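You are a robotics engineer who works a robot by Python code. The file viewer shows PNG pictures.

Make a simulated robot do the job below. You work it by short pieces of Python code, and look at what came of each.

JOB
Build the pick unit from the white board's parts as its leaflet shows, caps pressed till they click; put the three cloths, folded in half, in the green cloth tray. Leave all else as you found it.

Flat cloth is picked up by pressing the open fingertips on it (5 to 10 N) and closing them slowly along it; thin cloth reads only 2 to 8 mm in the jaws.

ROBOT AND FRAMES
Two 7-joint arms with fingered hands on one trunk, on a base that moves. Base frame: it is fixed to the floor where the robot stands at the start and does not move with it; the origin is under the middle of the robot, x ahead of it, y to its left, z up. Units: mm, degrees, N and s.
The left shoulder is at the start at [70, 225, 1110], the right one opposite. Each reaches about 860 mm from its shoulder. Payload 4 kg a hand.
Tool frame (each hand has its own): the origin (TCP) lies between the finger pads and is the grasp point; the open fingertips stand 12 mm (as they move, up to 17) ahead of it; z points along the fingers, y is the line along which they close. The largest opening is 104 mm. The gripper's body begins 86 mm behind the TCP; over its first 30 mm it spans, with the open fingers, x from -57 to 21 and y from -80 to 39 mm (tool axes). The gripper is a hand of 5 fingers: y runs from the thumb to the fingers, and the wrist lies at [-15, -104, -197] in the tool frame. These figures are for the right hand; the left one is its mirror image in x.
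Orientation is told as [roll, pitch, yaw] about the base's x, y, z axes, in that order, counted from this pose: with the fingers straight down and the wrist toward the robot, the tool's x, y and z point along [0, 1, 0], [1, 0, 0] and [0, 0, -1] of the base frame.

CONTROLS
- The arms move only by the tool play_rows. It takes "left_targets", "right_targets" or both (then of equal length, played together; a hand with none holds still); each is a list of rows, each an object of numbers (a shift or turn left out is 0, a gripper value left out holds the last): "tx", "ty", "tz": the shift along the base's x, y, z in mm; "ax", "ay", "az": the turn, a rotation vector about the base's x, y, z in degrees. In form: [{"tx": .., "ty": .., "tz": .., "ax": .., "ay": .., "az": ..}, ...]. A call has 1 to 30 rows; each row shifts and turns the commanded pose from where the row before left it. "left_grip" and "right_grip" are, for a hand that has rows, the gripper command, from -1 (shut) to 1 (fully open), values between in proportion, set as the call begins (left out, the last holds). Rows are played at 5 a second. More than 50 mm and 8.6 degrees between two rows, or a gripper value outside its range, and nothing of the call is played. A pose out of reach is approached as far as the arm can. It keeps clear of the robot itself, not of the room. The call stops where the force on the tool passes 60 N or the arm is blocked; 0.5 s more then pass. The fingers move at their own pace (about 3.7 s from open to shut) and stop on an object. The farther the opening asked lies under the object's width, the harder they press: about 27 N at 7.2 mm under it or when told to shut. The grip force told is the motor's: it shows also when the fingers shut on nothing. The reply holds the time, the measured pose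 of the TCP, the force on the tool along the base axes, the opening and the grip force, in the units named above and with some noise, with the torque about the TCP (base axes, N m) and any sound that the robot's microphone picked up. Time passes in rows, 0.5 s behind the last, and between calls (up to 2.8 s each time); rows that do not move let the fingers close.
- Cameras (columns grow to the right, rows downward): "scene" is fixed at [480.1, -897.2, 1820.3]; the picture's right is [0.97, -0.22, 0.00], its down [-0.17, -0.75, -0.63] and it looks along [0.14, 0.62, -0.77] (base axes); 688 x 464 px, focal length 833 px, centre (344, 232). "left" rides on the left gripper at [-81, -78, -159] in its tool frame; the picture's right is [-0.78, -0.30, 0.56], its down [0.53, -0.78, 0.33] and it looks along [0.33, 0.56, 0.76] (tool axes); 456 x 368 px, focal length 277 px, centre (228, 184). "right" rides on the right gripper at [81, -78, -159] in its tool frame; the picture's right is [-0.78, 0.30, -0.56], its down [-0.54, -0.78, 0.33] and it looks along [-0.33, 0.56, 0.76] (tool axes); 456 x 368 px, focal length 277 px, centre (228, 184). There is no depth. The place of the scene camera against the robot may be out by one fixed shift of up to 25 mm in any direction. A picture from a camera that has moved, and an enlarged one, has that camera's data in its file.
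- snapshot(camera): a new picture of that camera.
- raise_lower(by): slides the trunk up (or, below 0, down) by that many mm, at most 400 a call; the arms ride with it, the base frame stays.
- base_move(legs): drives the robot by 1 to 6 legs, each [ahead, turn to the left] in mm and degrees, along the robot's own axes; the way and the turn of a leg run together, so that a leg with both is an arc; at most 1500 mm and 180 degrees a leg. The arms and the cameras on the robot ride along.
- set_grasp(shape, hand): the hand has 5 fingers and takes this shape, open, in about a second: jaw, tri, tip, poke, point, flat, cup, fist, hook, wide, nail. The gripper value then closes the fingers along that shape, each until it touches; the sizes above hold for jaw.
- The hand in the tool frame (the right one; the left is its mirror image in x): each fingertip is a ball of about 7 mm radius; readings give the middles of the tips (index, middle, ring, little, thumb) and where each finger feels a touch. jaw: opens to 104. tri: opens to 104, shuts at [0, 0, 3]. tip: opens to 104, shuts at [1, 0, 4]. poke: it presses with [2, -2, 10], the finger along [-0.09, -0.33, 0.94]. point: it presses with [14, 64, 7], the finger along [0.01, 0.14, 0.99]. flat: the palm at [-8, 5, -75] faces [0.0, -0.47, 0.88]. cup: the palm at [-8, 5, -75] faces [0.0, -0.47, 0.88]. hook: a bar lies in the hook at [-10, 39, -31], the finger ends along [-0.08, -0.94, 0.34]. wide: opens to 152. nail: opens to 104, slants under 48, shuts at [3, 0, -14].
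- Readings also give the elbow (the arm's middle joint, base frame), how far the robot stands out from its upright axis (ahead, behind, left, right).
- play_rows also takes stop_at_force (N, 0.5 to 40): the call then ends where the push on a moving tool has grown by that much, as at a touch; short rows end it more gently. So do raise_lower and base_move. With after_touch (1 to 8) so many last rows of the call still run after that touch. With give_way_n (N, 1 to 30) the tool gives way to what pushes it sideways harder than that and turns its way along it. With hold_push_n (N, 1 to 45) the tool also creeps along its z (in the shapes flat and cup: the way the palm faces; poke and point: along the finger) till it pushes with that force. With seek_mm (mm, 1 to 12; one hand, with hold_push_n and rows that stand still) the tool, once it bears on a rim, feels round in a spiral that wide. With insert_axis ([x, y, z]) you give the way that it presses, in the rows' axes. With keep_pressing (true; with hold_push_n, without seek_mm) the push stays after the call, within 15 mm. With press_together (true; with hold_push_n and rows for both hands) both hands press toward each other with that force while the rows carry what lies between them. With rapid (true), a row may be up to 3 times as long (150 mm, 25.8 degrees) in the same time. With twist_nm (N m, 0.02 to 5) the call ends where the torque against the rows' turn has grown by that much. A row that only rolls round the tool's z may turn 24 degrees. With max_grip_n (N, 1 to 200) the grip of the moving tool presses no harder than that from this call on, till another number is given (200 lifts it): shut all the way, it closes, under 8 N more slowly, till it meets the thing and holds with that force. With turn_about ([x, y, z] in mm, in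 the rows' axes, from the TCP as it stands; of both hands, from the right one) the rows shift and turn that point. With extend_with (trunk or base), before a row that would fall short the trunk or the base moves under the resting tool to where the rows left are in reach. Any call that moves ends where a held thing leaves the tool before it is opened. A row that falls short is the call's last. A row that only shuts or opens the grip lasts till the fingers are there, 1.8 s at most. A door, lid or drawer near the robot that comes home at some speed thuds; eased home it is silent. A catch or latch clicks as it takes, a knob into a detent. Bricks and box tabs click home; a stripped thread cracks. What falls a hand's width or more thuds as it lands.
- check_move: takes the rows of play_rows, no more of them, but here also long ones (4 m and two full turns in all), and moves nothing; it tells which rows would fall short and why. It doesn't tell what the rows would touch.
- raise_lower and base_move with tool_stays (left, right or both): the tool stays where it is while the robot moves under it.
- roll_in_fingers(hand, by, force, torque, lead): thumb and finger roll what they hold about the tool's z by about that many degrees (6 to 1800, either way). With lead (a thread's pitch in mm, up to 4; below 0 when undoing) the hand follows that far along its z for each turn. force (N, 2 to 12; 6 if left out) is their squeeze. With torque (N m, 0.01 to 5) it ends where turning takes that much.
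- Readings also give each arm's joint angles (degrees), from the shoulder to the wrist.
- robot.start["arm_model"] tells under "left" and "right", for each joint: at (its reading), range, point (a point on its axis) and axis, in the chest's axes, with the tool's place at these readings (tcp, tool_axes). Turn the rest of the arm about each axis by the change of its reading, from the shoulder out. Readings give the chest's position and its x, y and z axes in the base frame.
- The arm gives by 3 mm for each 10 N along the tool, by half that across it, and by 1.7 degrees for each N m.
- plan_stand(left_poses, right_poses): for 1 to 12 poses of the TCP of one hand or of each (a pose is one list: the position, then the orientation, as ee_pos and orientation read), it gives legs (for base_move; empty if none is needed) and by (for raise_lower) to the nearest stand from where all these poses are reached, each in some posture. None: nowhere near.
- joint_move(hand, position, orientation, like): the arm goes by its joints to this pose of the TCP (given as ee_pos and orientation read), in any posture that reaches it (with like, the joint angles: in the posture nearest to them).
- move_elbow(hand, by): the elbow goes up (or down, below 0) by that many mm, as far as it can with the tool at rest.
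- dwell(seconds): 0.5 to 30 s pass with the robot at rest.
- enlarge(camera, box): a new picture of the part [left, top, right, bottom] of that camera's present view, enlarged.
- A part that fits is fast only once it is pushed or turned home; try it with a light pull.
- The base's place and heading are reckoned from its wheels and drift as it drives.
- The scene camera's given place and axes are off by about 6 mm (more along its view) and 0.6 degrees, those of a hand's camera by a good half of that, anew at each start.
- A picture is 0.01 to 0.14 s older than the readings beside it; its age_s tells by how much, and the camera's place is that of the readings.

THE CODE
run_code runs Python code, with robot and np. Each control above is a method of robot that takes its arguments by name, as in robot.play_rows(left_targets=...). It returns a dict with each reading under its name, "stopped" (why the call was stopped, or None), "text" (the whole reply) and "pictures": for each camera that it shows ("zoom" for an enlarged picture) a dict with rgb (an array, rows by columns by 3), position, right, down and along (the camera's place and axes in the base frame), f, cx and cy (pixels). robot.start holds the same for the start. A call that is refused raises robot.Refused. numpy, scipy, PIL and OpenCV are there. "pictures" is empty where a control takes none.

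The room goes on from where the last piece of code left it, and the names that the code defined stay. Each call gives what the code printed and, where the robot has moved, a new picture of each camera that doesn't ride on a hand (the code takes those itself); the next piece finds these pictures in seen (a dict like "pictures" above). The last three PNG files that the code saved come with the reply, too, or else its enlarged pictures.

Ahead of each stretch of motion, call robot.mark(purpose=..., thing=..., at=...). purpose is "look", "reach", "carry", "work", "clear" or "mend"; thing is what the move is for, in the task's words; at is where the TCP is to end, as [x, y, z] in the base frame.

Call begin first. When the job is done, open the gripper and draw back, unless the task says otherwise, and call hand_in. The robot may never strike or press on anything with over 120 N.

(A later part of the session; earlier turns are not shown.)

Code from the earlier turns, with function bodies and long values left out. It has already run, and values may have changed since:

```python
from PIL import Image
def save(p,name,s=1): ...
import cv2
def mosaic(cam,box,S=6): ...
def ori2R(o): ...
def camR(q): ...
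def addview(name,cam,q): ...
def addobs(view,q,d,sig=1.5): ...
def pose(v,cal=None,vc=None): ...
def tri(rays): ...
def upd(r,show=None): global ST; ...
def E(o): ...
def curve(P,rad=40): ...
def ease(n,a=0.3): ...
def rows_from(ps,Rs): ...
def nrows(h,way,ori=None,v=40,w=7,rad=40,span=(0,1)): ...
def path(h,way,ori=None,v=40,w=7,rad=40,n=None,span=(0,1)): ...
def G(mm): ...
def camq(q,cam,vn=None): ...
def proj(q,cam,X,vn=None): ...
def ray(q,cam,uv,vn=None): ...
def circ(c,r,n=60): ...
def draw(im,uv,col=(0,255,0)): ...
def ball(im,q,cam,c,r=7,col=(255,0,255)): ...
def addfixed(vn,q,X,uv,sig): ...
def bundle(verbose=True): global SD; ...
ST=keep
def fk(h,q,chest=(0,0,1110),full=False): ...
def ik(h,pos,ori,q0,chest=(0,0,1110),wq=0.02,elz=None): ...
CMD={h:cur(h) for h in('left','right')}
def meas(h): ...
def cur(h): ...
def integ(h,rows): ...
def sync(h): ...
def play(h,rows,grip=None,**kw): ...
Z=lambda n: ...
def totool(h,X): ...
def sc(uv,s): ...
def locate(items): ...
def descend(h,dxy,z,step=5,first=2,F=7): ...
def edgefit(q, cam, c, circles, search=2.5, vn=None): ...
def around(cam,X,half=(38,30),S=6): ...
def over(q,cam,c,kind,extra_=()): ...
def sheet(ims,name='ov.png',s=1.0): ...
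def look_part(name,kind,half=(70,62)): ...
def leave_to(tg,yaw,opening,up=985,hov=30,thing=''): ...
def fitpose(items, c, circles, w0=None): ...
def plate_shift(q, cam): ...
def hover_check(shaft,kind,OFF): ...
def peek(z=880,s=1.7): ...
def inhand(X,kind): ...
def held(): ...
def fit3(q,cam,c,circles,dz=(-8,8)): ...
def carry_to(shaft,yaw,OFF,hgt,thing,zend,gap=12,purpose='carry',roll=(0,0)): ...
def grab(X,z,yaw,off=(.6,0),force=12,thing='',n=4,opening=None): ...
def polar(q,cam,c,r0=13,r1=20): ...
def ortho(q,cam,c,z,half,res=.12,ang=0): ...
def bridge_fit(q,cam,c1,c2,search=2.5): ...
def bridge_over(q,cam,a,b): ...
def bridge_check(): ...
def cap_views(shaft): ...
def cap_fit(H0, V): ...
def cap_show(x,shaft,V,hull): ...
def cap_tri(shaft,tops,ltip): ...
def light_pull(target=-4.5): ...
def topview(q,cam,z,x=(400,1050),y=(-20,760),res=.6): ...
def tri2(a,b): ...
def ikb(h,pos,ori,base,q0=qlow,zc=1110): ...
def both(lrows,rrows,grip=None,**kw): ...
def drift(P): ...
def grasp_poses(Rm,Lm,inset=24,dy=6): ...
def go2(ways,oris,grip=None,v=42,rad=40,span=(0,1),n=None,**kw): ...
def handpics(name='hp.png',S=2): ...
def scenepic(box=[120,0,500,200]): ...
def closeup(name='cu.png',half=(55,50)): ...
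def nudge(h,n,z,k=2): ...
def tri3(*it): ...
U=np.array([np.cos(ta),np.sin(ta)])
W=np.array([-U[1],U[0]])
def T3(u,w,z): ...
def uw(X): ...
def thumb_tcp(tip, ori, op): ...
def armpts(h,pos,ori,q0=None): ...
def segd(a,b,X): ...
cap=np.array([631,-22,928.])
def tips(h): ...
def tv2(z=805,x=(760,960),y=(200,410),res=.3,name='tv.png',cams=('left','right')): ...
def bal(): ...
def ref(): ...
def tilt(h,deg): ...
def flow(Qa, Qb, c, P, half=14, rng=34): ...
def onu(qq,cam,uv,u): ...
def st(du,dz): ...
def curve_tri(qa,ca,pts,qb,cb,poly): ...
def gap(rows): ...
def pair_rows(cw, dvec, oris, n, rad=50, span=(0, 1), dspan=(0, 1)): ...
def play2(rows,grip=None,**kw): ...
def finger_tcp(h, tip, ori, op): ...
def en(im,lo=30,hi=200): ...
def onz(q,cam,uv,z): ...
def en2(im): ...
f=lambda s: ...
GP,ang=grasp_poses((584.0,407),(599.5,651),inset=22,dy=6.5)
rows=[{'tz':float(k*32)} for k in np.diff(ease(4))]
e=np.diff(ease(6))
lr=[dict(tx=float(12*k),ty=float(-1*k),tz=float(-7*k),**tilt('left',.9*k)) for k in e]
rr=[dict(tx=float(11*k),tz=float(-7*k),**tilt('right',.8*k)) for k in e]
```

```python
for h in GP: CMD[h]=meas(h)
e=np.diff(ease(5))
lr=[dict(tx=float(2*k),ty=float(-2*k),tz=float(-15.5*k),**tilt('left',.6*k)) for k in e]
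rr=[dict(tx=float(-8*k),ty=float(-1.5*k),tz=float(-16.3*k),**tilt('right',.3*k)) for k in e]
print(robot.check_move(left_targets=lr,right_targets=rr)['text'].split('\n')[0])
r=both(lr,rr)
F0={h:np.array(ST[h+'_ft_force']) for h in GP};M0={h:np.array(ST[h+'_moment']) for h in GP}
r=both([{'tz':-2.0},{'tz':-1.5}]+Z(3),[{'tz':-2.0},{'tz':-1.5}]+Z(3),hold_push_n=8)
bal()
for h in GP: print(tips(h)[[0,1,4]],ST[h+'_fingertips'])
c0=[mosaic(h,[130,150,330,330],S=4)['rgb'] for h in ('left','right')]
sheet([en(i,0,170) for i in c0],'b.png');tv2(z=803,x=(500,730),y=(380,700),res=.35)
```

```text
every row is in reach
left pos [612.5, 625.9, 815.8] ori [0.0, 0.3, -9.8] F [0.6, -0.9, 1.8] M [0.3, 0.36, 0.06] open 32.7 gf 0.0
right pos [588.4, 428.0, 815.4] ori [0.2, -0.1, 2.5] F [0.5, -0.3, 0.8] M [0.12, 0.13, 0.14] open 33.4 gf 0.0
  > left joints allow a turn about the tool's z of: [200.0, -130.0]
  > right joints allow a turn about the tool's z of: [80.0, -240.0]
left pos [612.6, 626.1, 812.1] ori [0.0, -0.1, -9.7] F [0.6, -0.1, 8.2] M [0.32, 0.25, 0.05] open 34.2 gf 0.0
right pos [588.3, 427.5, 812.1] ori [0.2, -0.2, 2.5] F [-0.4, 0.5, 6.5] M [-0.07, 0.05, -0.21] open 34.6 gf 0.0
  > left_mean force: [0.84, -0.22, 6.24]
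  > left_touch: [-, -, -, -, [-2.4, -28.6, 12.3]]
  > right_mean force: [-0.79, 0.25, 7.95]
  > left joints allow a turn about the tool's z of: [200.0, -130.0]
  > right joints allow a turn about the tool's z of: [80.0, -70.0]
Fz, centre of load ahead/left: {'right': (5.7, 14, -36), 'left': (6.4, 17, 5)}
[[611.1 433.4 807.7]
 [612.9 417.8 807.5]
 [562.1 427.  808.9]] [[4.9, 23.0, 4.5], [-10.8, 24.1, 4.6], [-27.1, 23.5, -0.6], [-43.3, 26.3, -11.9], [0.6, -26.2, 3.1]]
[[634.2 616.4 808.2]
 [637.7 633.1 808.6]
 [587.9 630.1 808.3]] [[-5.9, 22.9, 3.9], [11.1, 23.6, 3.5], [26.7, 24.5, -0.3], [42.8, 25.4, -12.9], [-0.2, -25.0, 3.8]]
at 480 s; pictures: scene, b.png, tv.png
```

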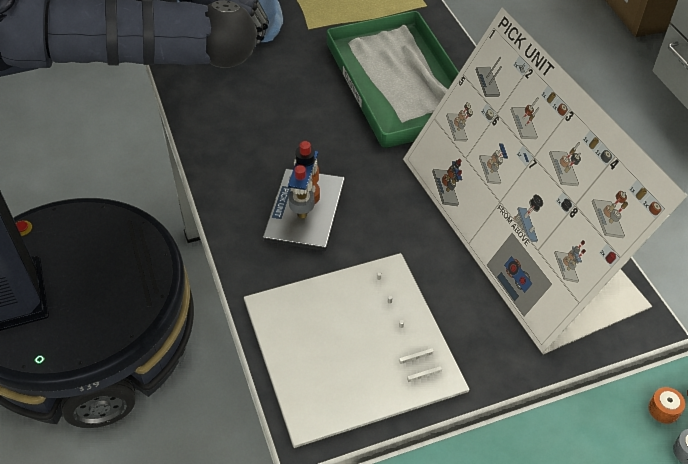

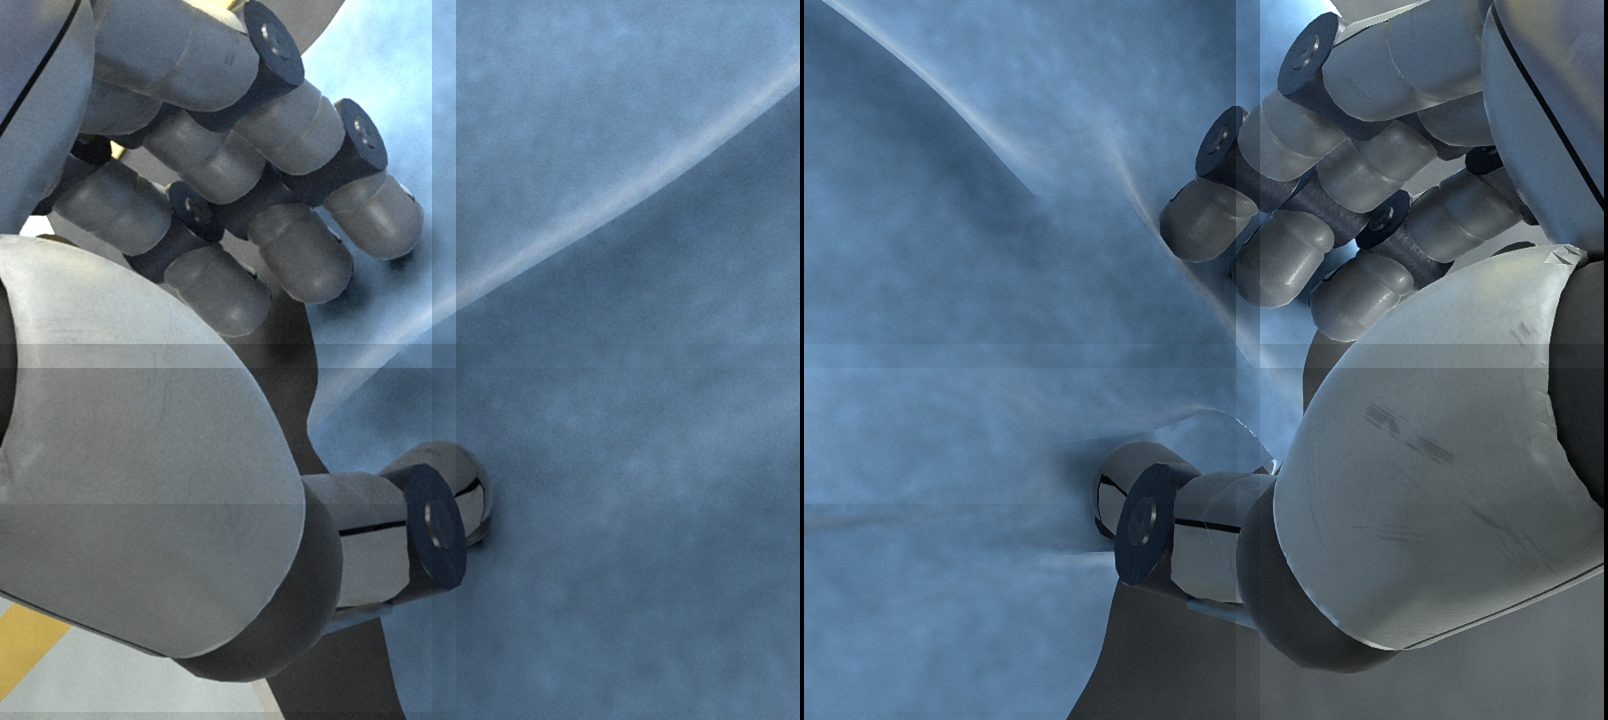

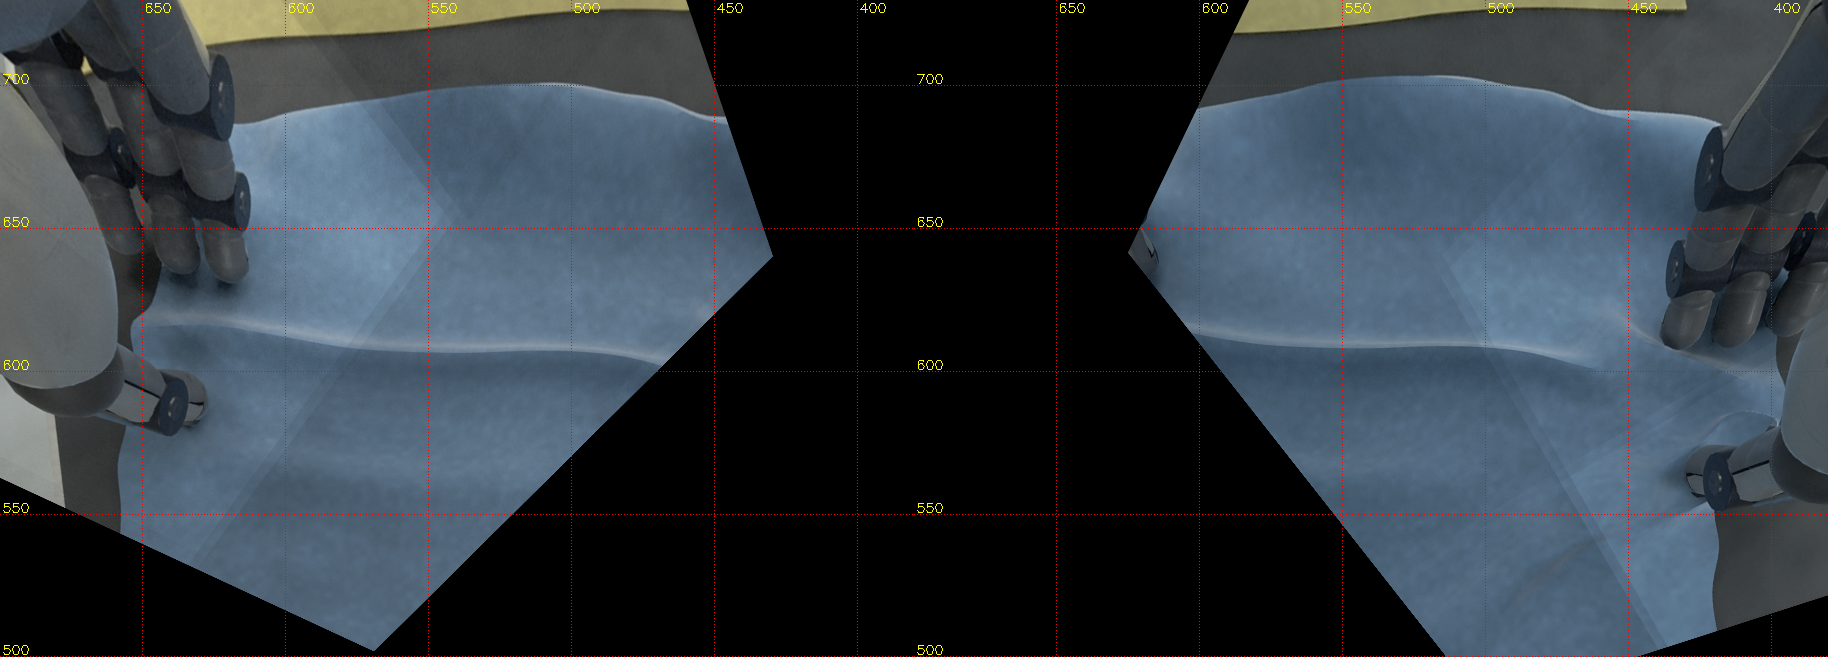

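```python
r=both(Z(8),Z(8),-1,hold_push_n=8,max_grip_n=16)
c0=[mosaic(h,[110,130,350,330],S=4)['rgb'] for h in ('left','right')]
sheet([en(i,0,170) for i in c0],'b.png');tv2(z=803,x=(500,730),y=(380,700),res=.35)
for h in GP: print(tips(h)[[0,1,4]],ST[h+'_fingertips'])
```

```text
left pos [612.5, 624.9, 811.5] ori [0.0, -0.2, -9.9] F [1.8, -2.4, 8.3] M [0.13, 0.23, -0.18] open 6.5 gf 16.2
right pos [587.5, 429.5, 812.2] ori [0.2, -0.2, 2.6] F [-1.6, 5.0, 7.2] M [-0.21, 0.12, -0.26] open 0.0 gf 15.6
  > left_mean force: [0.39, -1.6, 8.16]
  > left_touch: [-, [7.4, 4.4, 10.8], -, -, -]
  > right_mean force: [-0.85, 4.0, 8.21]
  > left joints allow a turn about the tool's z of: [200.0, -130.0]
  > right joints allow a turn about the tool's z of: [80.0, -70.0]
[[585.5 433.7 810. ]
 [587.4 419.  809.6]
 [574.4 427.7 809.5]] [[4.3, -1.8, 2.2], [-10.5, -0.6, 2.6], [-28.3, -0.2, 0.0], [-42.8, 2.0, -12.9], [-1.2, -13.2, 2.6]]
[[623.3 617.2 808.3]
 [620.8 634.5 808.8]
 [609.3 624.4 810.8]] [[-5.7, 11.9, 3.2], [10.9, 6.5, 2.7], [27.5, 5.2, 0.4], [43.7, 8.3, -12.1], [-1.0, -3.1, 0.7]]
at 484 s; pictures: scene, b.png, tv.png
```

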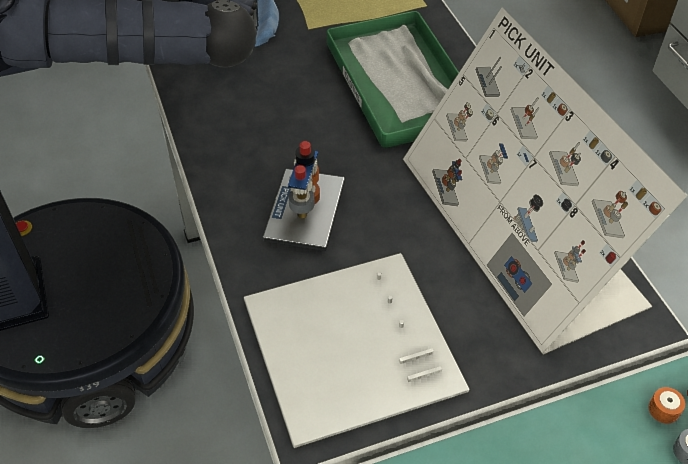

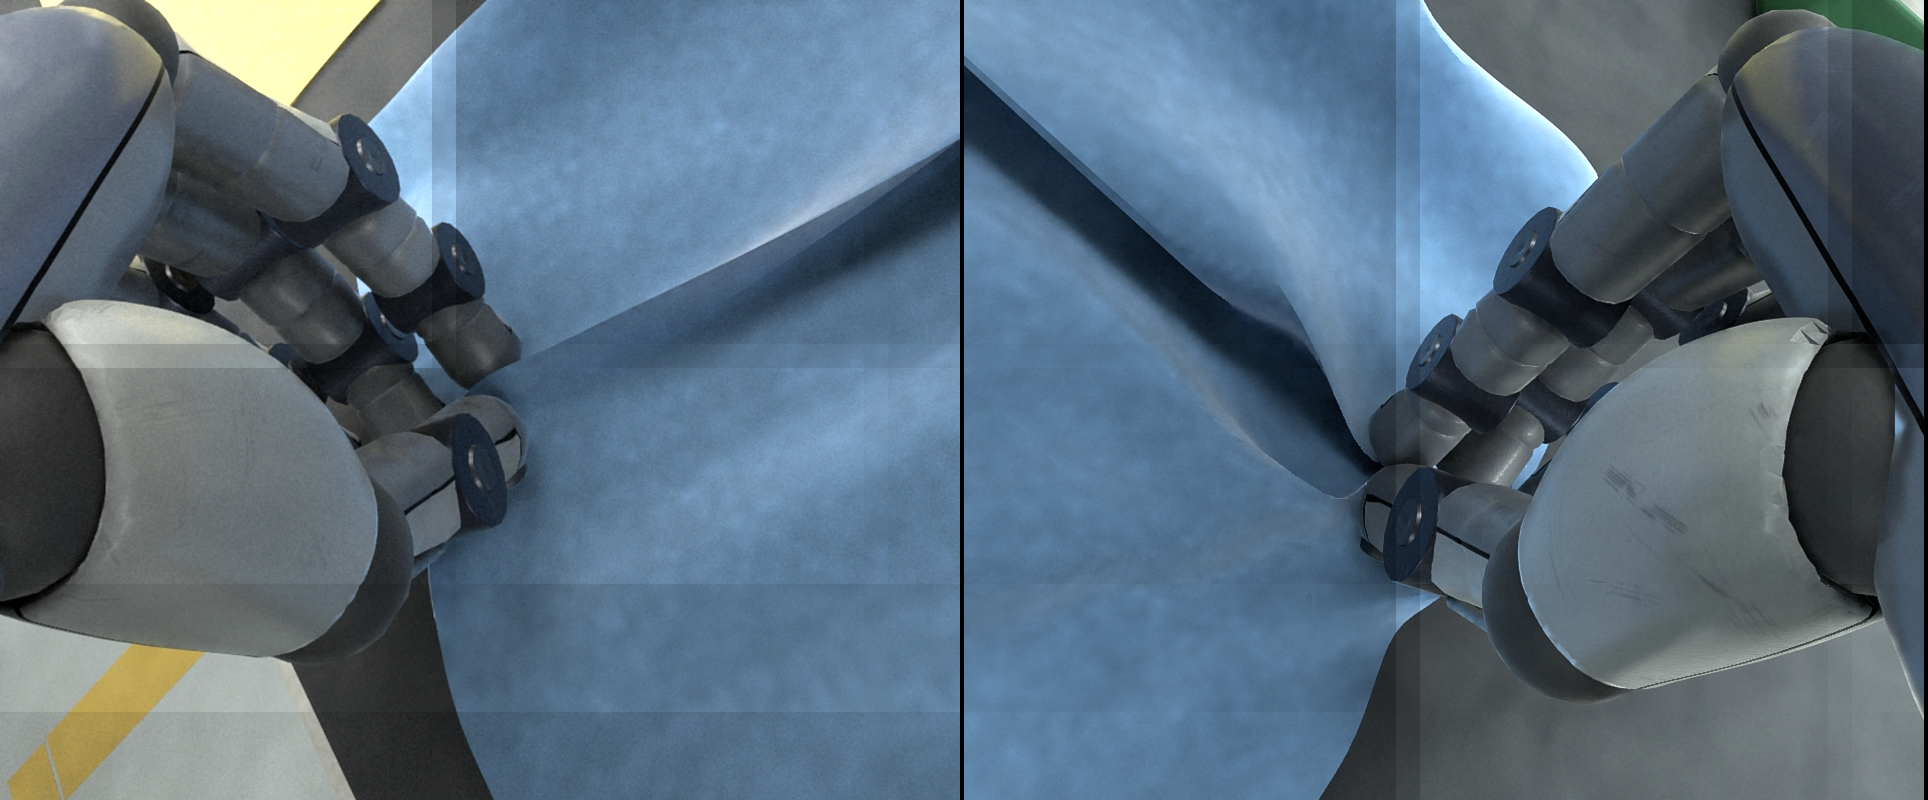

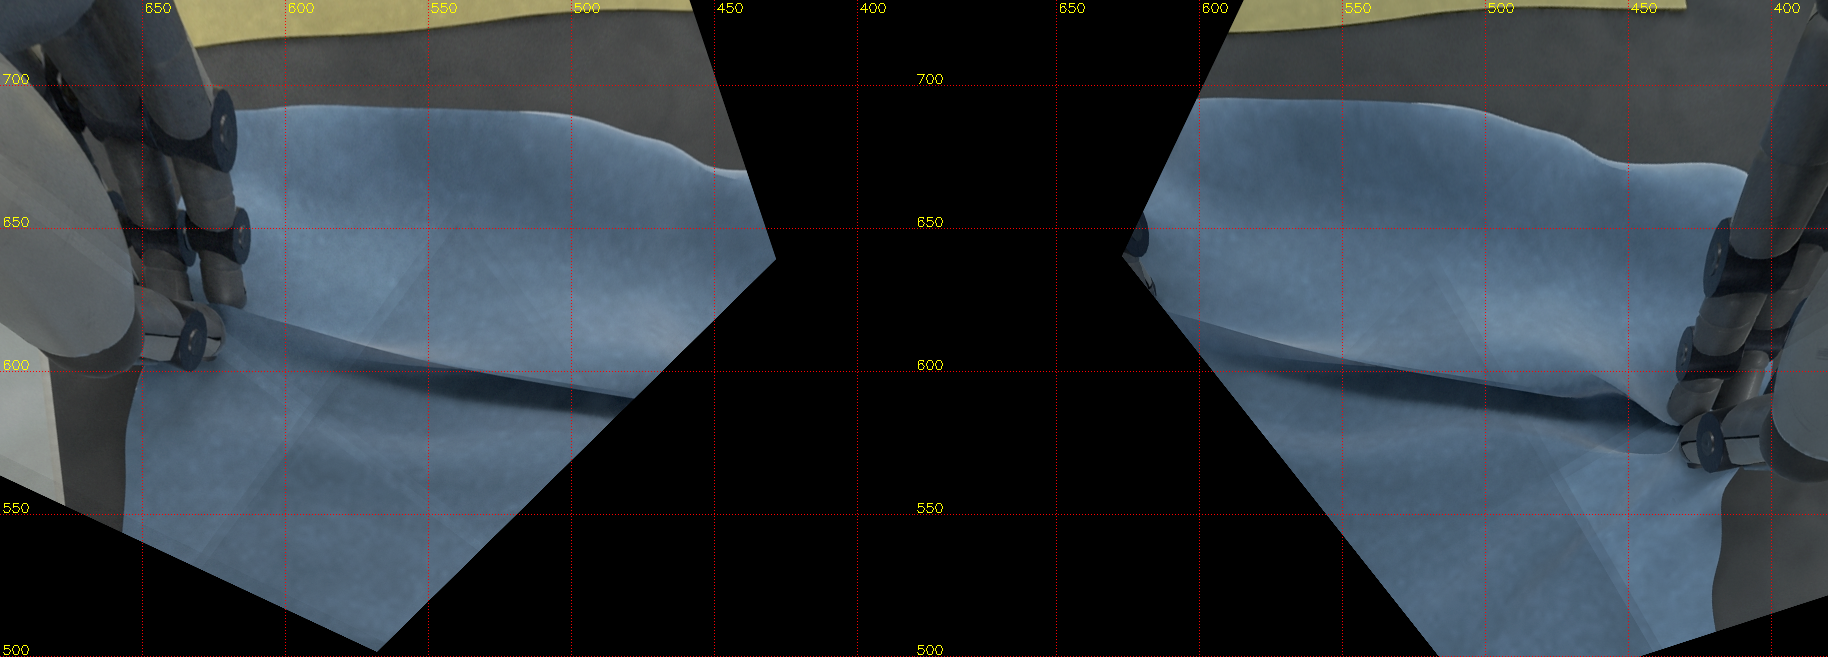

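```python
robot.mark(purpose="carry",thing="blue cloth, lifted by its middle line",at=[588,428,860])
rows=[{'tz':float(k*54)} for k in np.diff(ease(6))]
r=both(rows,rows)
handpics()
for h in GP: print(ST[h+'_fingertips'])
```

```text
left pos [612.0, 626.0, 861.1] ori [0.0, 0.3, -9.8] F [-0.8, -1.6, 0.0] M [0.27, -0.01, 0.07] open 3.8 gf 15.9
right pos [588.7, 427.9, 862.1] ori [-0.1, -0.1, 2.5] F [0.0, 2.7, 0.7] M [-0.31, 0.01, -0.23] open 0.0 gf 16.2
  > left joints allow a turn about the tool's z of: [200.0, -130.0]
  > right joints allow a turn about the tool's z of: [80.0, -250.0]
[[4.1, -1.3, 1.6], [-10.5, -0.6, 2.6], [-28.3, -0.2, 0.0], [-42.8, 2.0, -12.9], [-0.6, -12.2, 1.2]]
[[-6.0, 13.0, 3.3], [11.8, 4.7, 4.7], [27.2, 3.1, -0.2], [41.2, 5.7, -12.1], [-3.1, -2.6, 1.1]]
at 486 s; pictures: scene, hp.png
```

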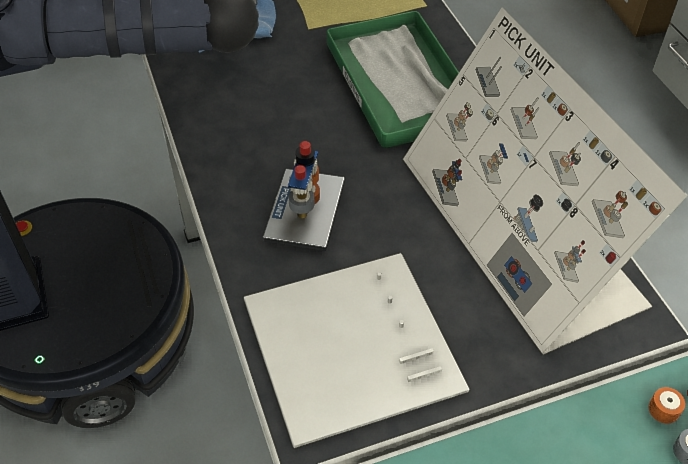

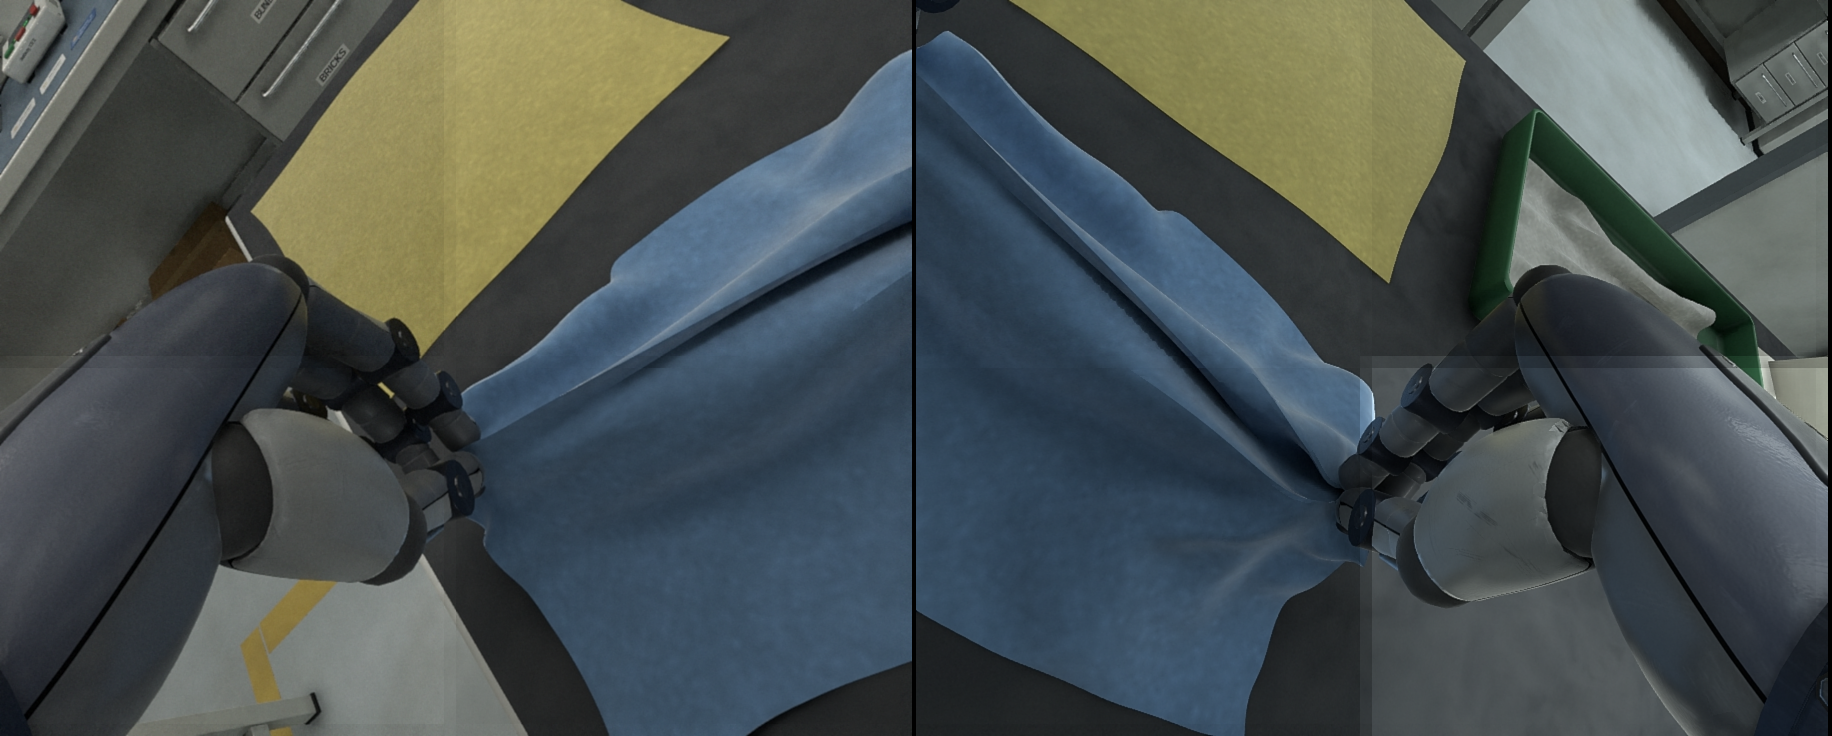

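```python
for h in GP: CMD[h]=meas(h)
pl,pr=cur('left')[0],cur('right')[0];c0=(pl+pr)/2
end=T3(-112,2,968)
oris={'left':[0,-27,-3],'right':[0,-25,10]}
rows=pair_rows([[c0[0]+2,c0[1],965],end],np.r_[W*201,0],oris,n=15,rad=45,span=(.2,1),dspan=(.2,1))
for h,sg in(('left',1),('right',-1)):
    q,e,P=armpts(h,end+sg*np.r_[W*100.5,0],oris[h]);print(h,np.round(q),round(e,1),round(segd(P[3],P[5],cap)),round(segd(P[5],end+sg*np.r_[W*100.5,0],cap)))
print(max(np.linalg.norm([x['tx'],x['ty'],x['tz']]) for x in rows['left']))
robot.mark(purpose="carry",thing="blue cloth, folded, to the cloth tray",at=[float(v) for v in (end-np.r_[W*100.5,0]).round()])
r=play2(rows)
handpics();scenepic([200,0,480,170])
```

```text
Traceback (most recent call last):
  File "code88", line 4, in armpts
    q,e,el=ikb(h,pos,ori,BASE,q0=q0)
           ~~~^^^^^^^^^^^^^^^^^^^^^^
  File "code70", line 7, in ikb
    q,e,el=ik(h,p,o,q0,chest=(0,0,zc));return q,e,Rb.apply(el)+[base[0],base[1],0]
           ~~^^^^^^^^^^^^^^^^^^^^^^^^^
  File "code15", line 3, in ik
    lo,hi=np.array(AM[h]['range']).T;Rt=ori2R(ori)
                                        ~~~~~^^^^^
  File "code5", line 6, in ori2R
    def ori2R(o): return Rot.from_euler('xyz',o,degrees=True).as_matrix()@R0
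                         ~~~~~~~~~~~~~~~~~~~~~~~~~~~~~~~~~~~~~~~~~~~~~~~~^~~
ValueError: matmul: Input operand 1 does not have enough dimensions (has 0, gufunc core with signature (n?,k),(k,m?)->(n?,m?) requires 1)
at 486 s; pictures: none, as the robot has not moved
```

```python
R0=np.array([[0,1,0],[1,0,0],[0,0,-1]],float)
import types,dis
def gl(code):
    s=set(i.argval for i in dis.get_instructions(code) if i.opname=='LOAD_GLOBAL')
    for c in code.co_consts:
        if isinstance(c,types.CodeType): s|=gl(c)
    return s
mine={'A','B','f','o','a','d','e','t','q','X','c0','fw','p0','q0','p1','p2','p3','op','ori','im','qa','qb','qs','tgt','lr','rr','end','P','s','z','n'}
for nme,v in list(globals().items()):
    if isinstance(v,types.FunctionType) and v.__globals__ is globals():
        u_=gl(v.__code__)&mine
        if u_: print(nme,u_)
for h,sg in(('left',1),('right',-1)):
    q,e,P=armpts(h,end+sg*np.r_[W*100.5,0],oris[h]);print(h,np.round(q),round(e,1),round(segd(P[3],P[5],cap)),round(segd(P[5],end+sg*np.r_[W*100.5,0],cap)))
print(max(np.linalg.norm([x['tx'],x['ty'],x['tz']]) for x in rows['left']))
robot.mark(purpose="carry",thing="blue cloth, folded, to the cloth tray",at=[float(v) for v in (end-np.r_[W*100.5,0]).round()])
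r=play2(rows)
handpics();scenepic([200,0,480,170])
```

```text
drift {'B', 'A'}
left [ 78.  10. -79.  99.  17. -84.  75.] 0.0 414 362
right [ 93.  69. -94. 117.  36. -49.  66.] 0.0 203 167
39.07225840480635
left pos [733.9, 322.7, 968.1] ori [-0.3, -27.2, -3.2] F [1.1, 1.0, -1.2] M [-0.22, 0.01, -0.24] open 3.8 gf 15.7
right pos [756.0, 122.7, 967.7] ori [-0.1, -24.8, 10.3] F [-1.8, 2.6, -0.7] M [-0.32, -0.19, -0.36] open 0.0 gf 15.7
  > left joints allow a turn about the tool's z of: [180.0, -110.0]
  > right joints allow a turn about the tool's z of: [130.0, -30.0]
at 490 s; pictures: scene, hp.png, sp.png
```

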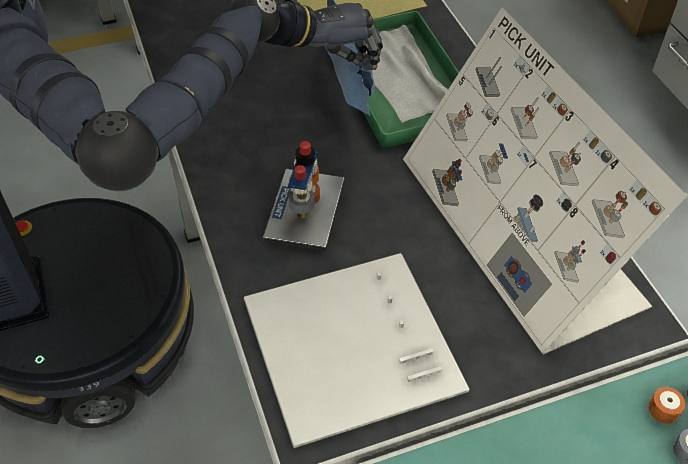

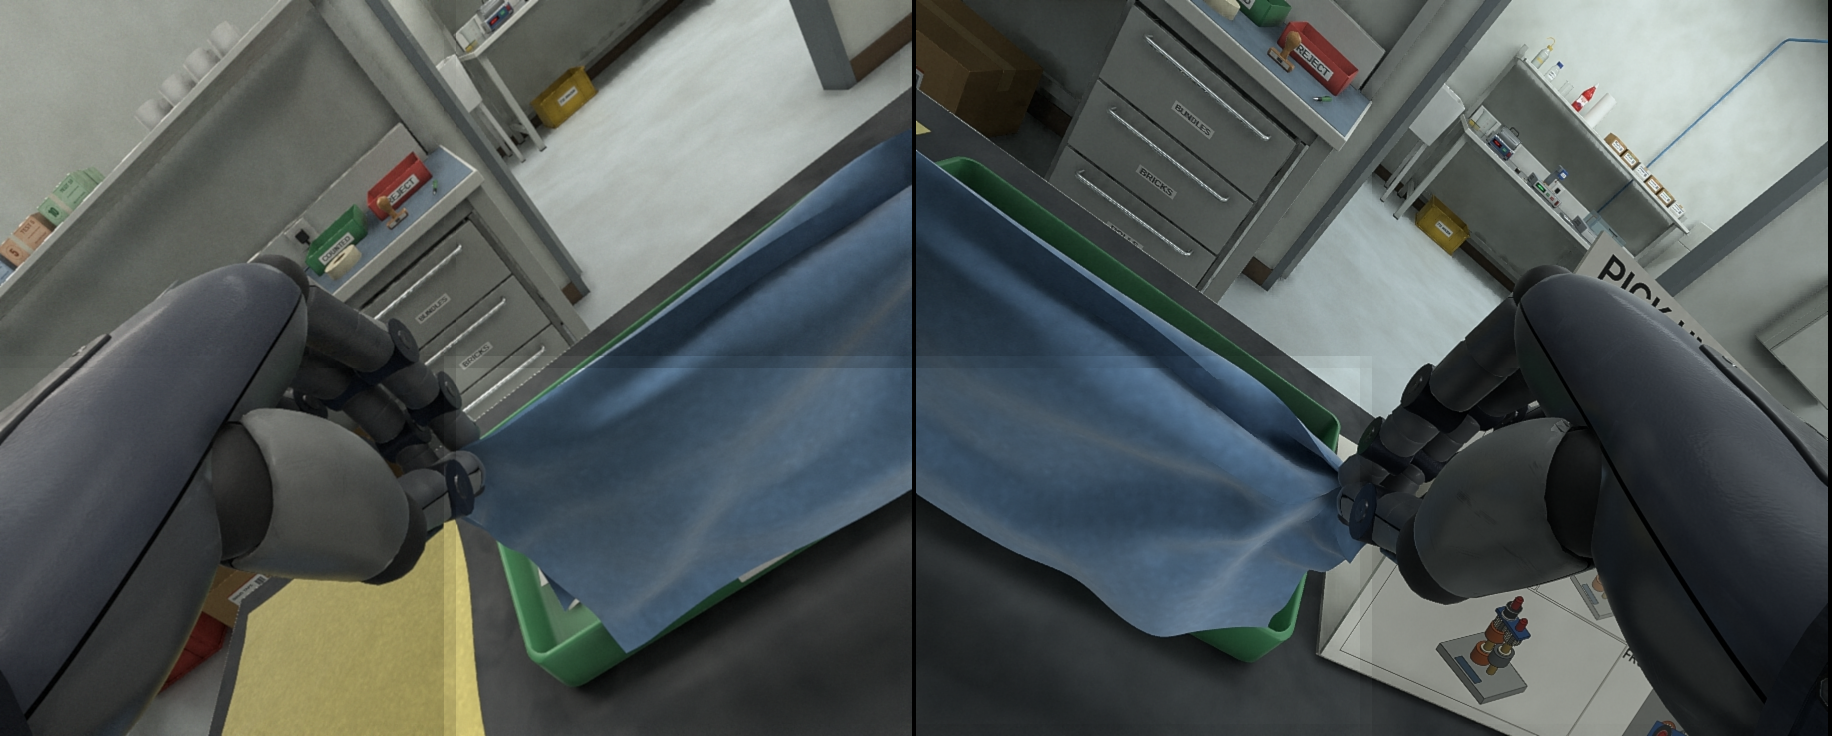

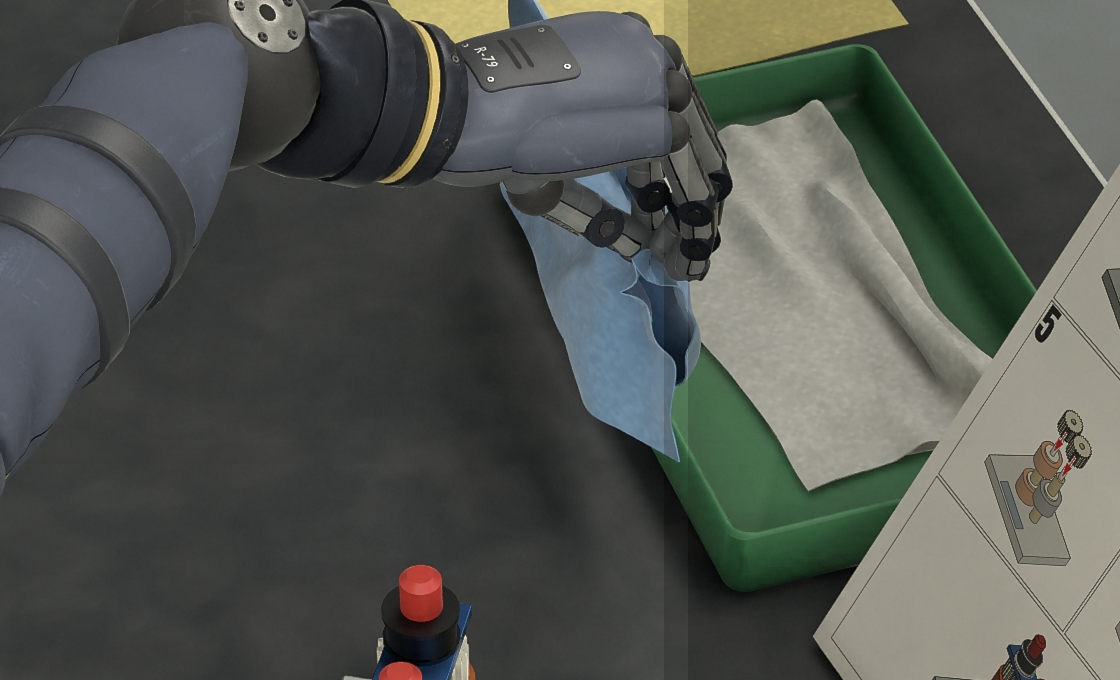

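```python
qs=mosaic('scene',[320,35,400,125],S=6)
ql=mosaic('left',[220,210,360,345],S=6);qr=mosaic('right',[90,210,240,345],S=6)
g=lambda im,lo,hi,ga=.8:(255*np.clip((im.astype(float)-lo)/(hi-lo),0,1)**ga).astype(np.uint8)
Image.fromarray(cv2.resize(g(qs['rgb'],10,210),None,fx=2,fy=2,interpolation=cv2.INTER_CUBIC)).save('a.png')
sheet([g(ql['rgb'],5,150),g(qr['rgb'],5,150)],'b.png')
```

```text
at 490 s; pictures: a.png, b.png
```

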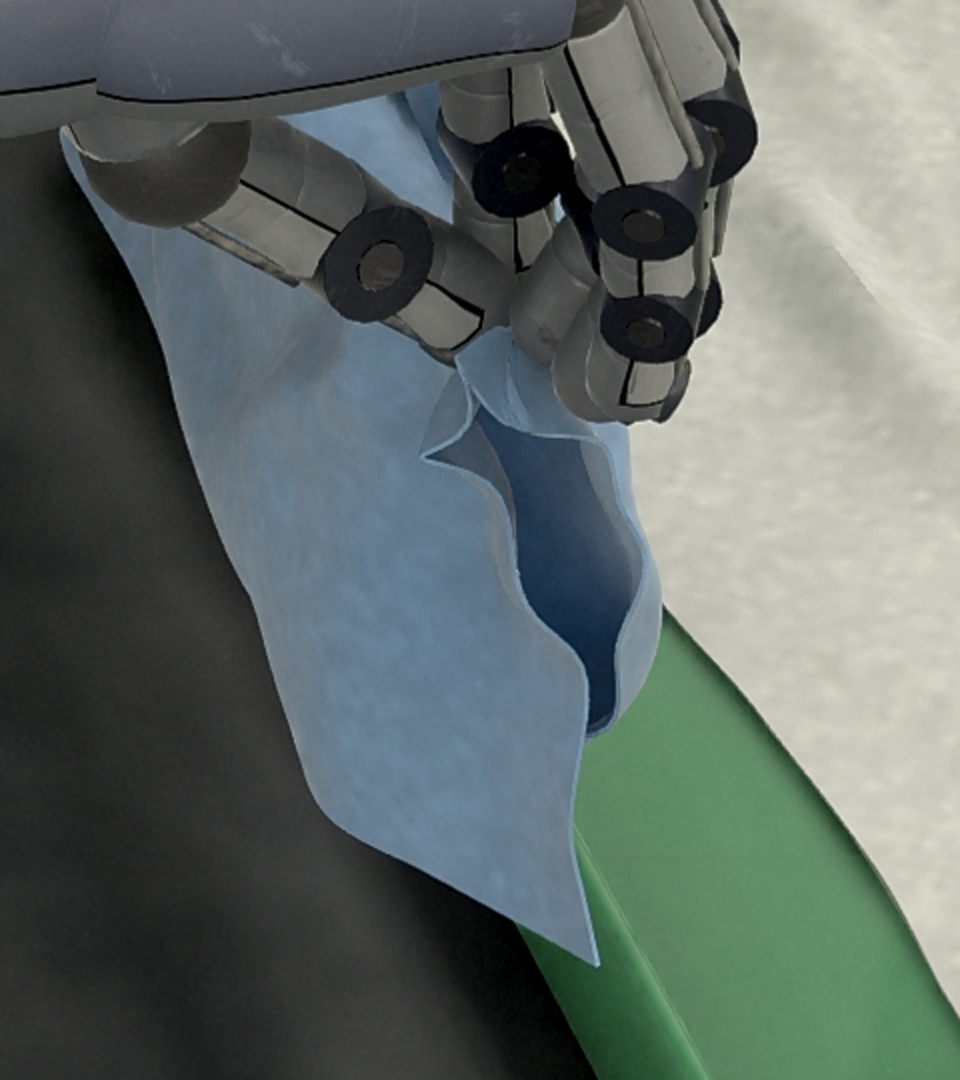

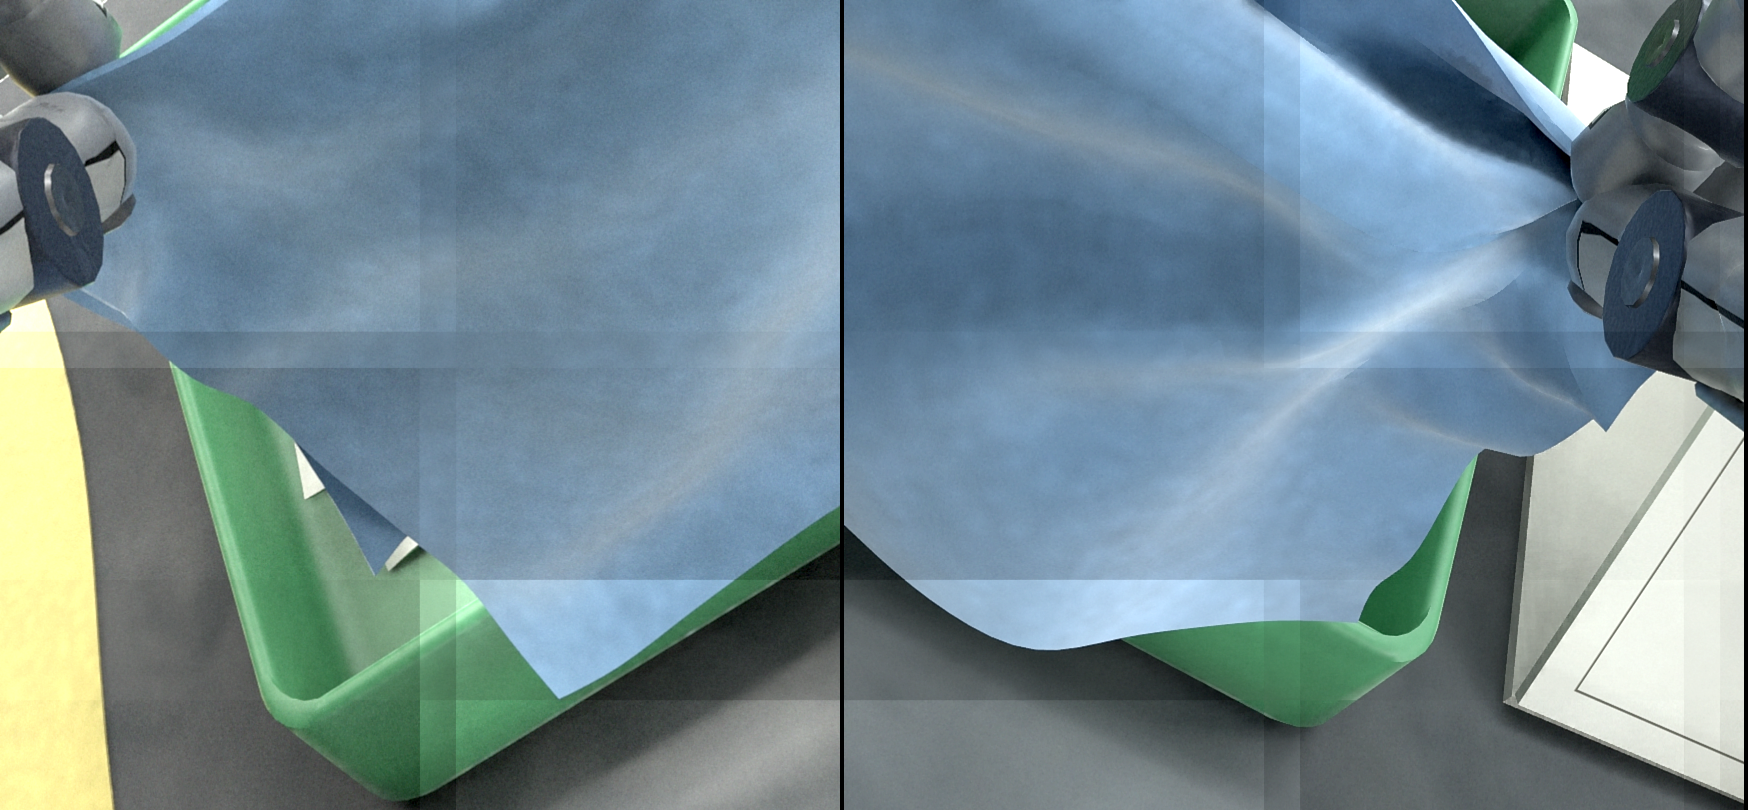

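```python
X,e=tri3((qr,'right',(1360-844,620)),(qs,'scene',(598/2,965/2)));print('near R corner',X,e,uw(X))
X,e=tri3((qr,'right',(1045-844,650)),(qs,'scene',(322/2,812/2)));print('bulge',X,e,uw(X))
robot.mark(purpose="mend",thing="blue cloth, curled corner shaken out",at=[float(round(v)) for v in ST['right_ee_pos']])
rows=[dict(tx=float(U[0]*k),ty=float(U[1]*k)) for k in (-18,36,-18,-18,36,-18)]+Z(3)
r=both(rows,rows)
qs=mosaic('scene',[320,35,400,125],S=6)
ql=mosaic('left',[220,210,360,345],S=6);qr=mosaic('right',[90,210,240,345],S=6)
Image.fromarray(cv2.resize(g(qs['rgb'],10,210),None,fx=2,fy=2,interpolation=cv2.INTER_CUBIC)).save('a.png')
sheet([g(ql['rgb'],5,150),g(qr['rgb'],5,150)],'b.png')
```

```text
near R corner [762.  97. 864.] [0.4, 0.4] [-109.  -125.8]
bulge [732. 137. 864.] [0.1, 0.1] [-134.4  -82.8]
left pos [733.3, 322.9, 968.3] ori [-0.3, -27.2, -3.2] F [1.4, -0.5, -0.9] M [-0.14, 0.11, -0.05] open 3.8 gf 15.7
right pos [755.3, 122.7, 968.0] ori [-0.2, -25.1, 10.3] F [0.1, 2.7, 1.0] M [-0.33, 0.24, -0.35] open 0.0 gf 15.8
  > left_mean force: [1.2, -0.4, -1.06]
  > right_mean force: [-0.33, 2.12, 1.99]
  > left joints allow a turn about the tool's z of: [180.0, -110.0]
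  > right joints allow a turn about the tool's z of: [130.0, -30.0]
at 495 s; pictures: scene, a.png, b.png
```

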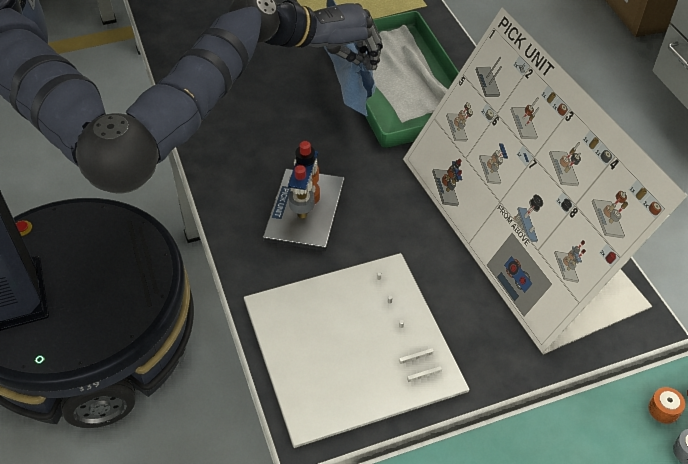

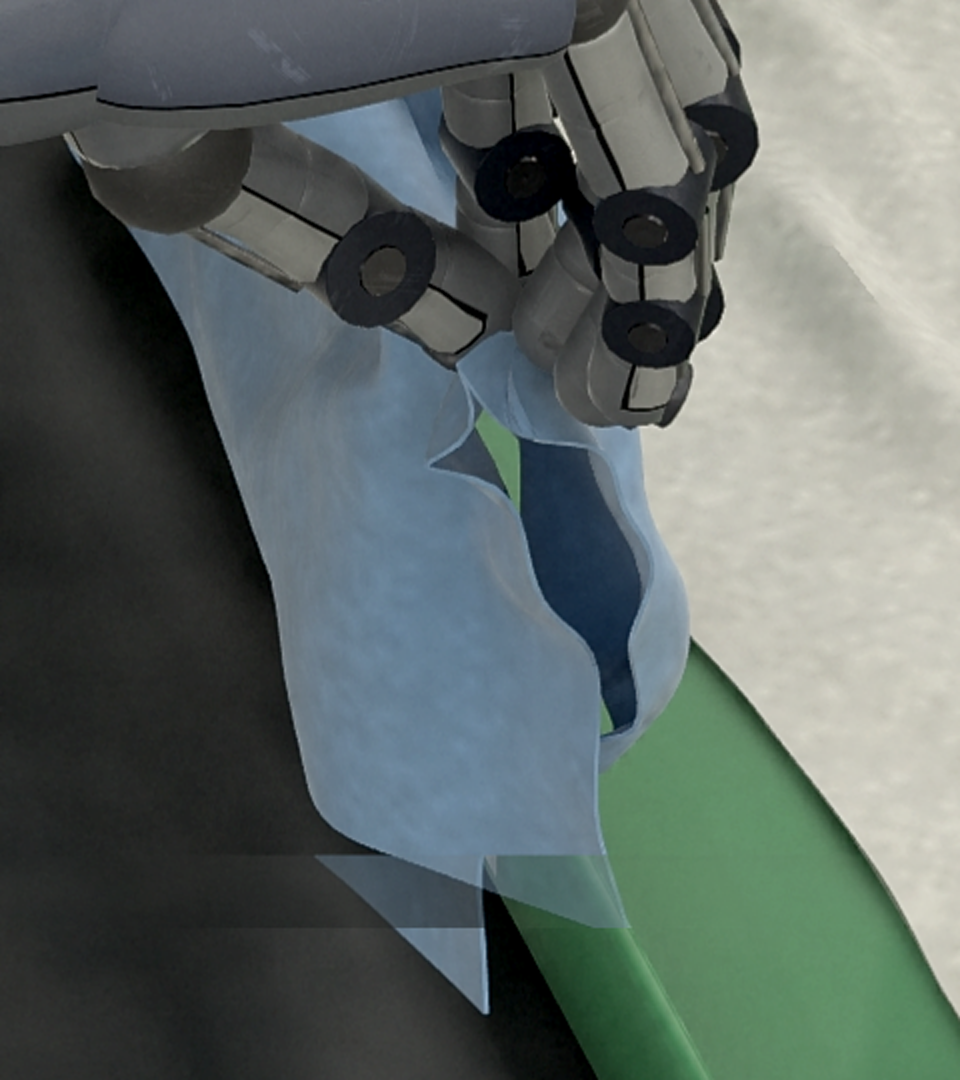

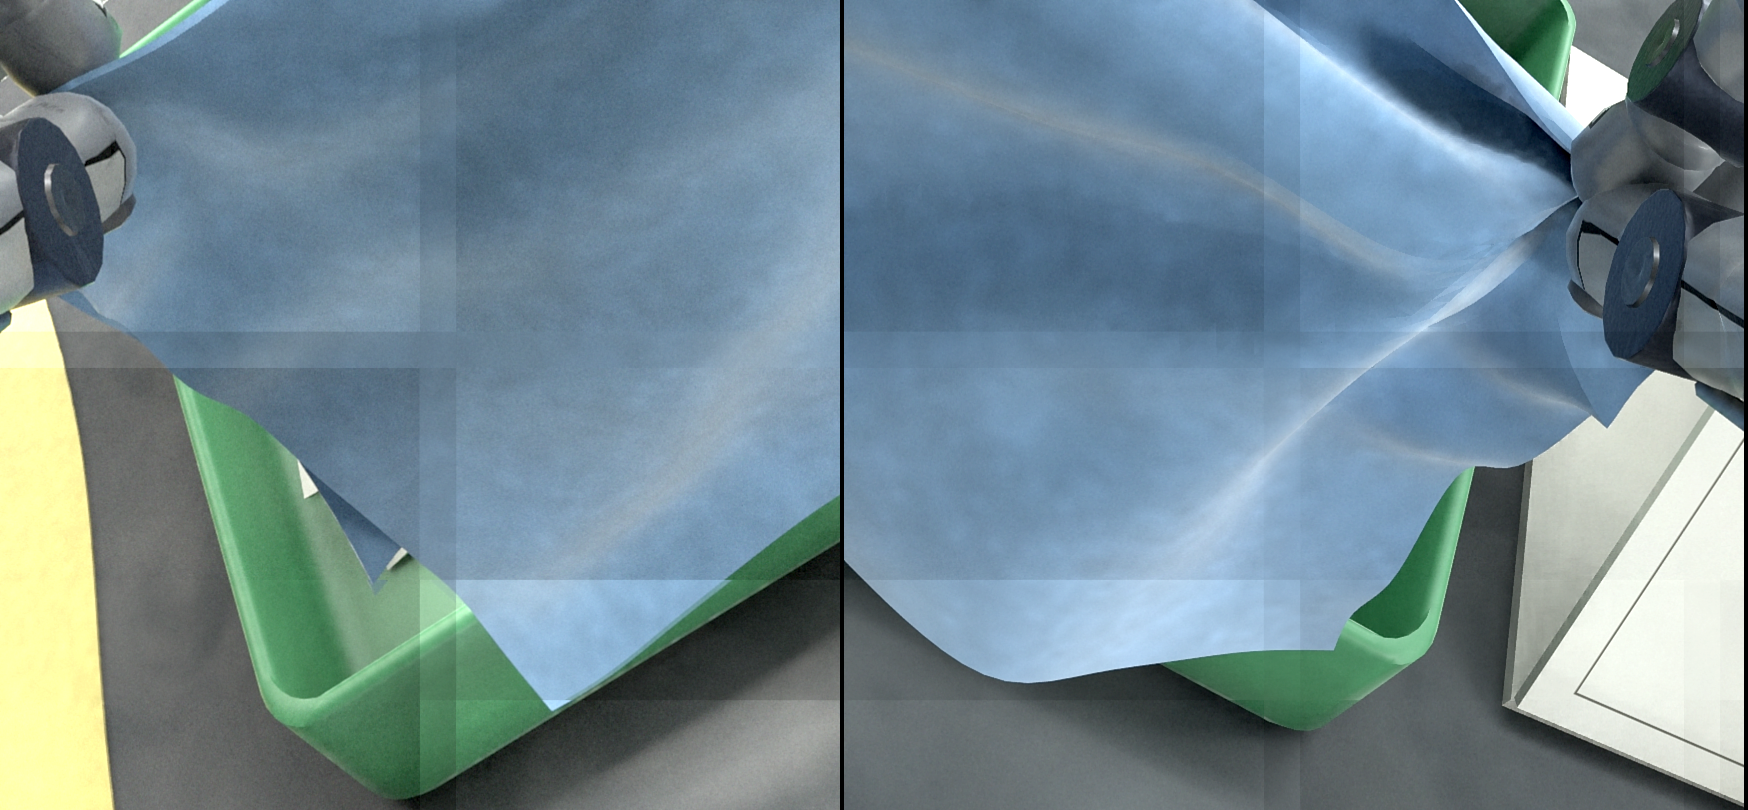

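```python
ims=[]
for k in range(4):
    p=robot.enlarge(camera='scene',box=[310,45,424,122])['pictures']['zoom'];ims.append(g(p['rgb'],10,210))
Image.fromarray(np.vstack([np.hstack(ims[:2]),np.hstack(ims[2:])])).save('a.png')
```

```text
at 495 s; pictures: a.png
```

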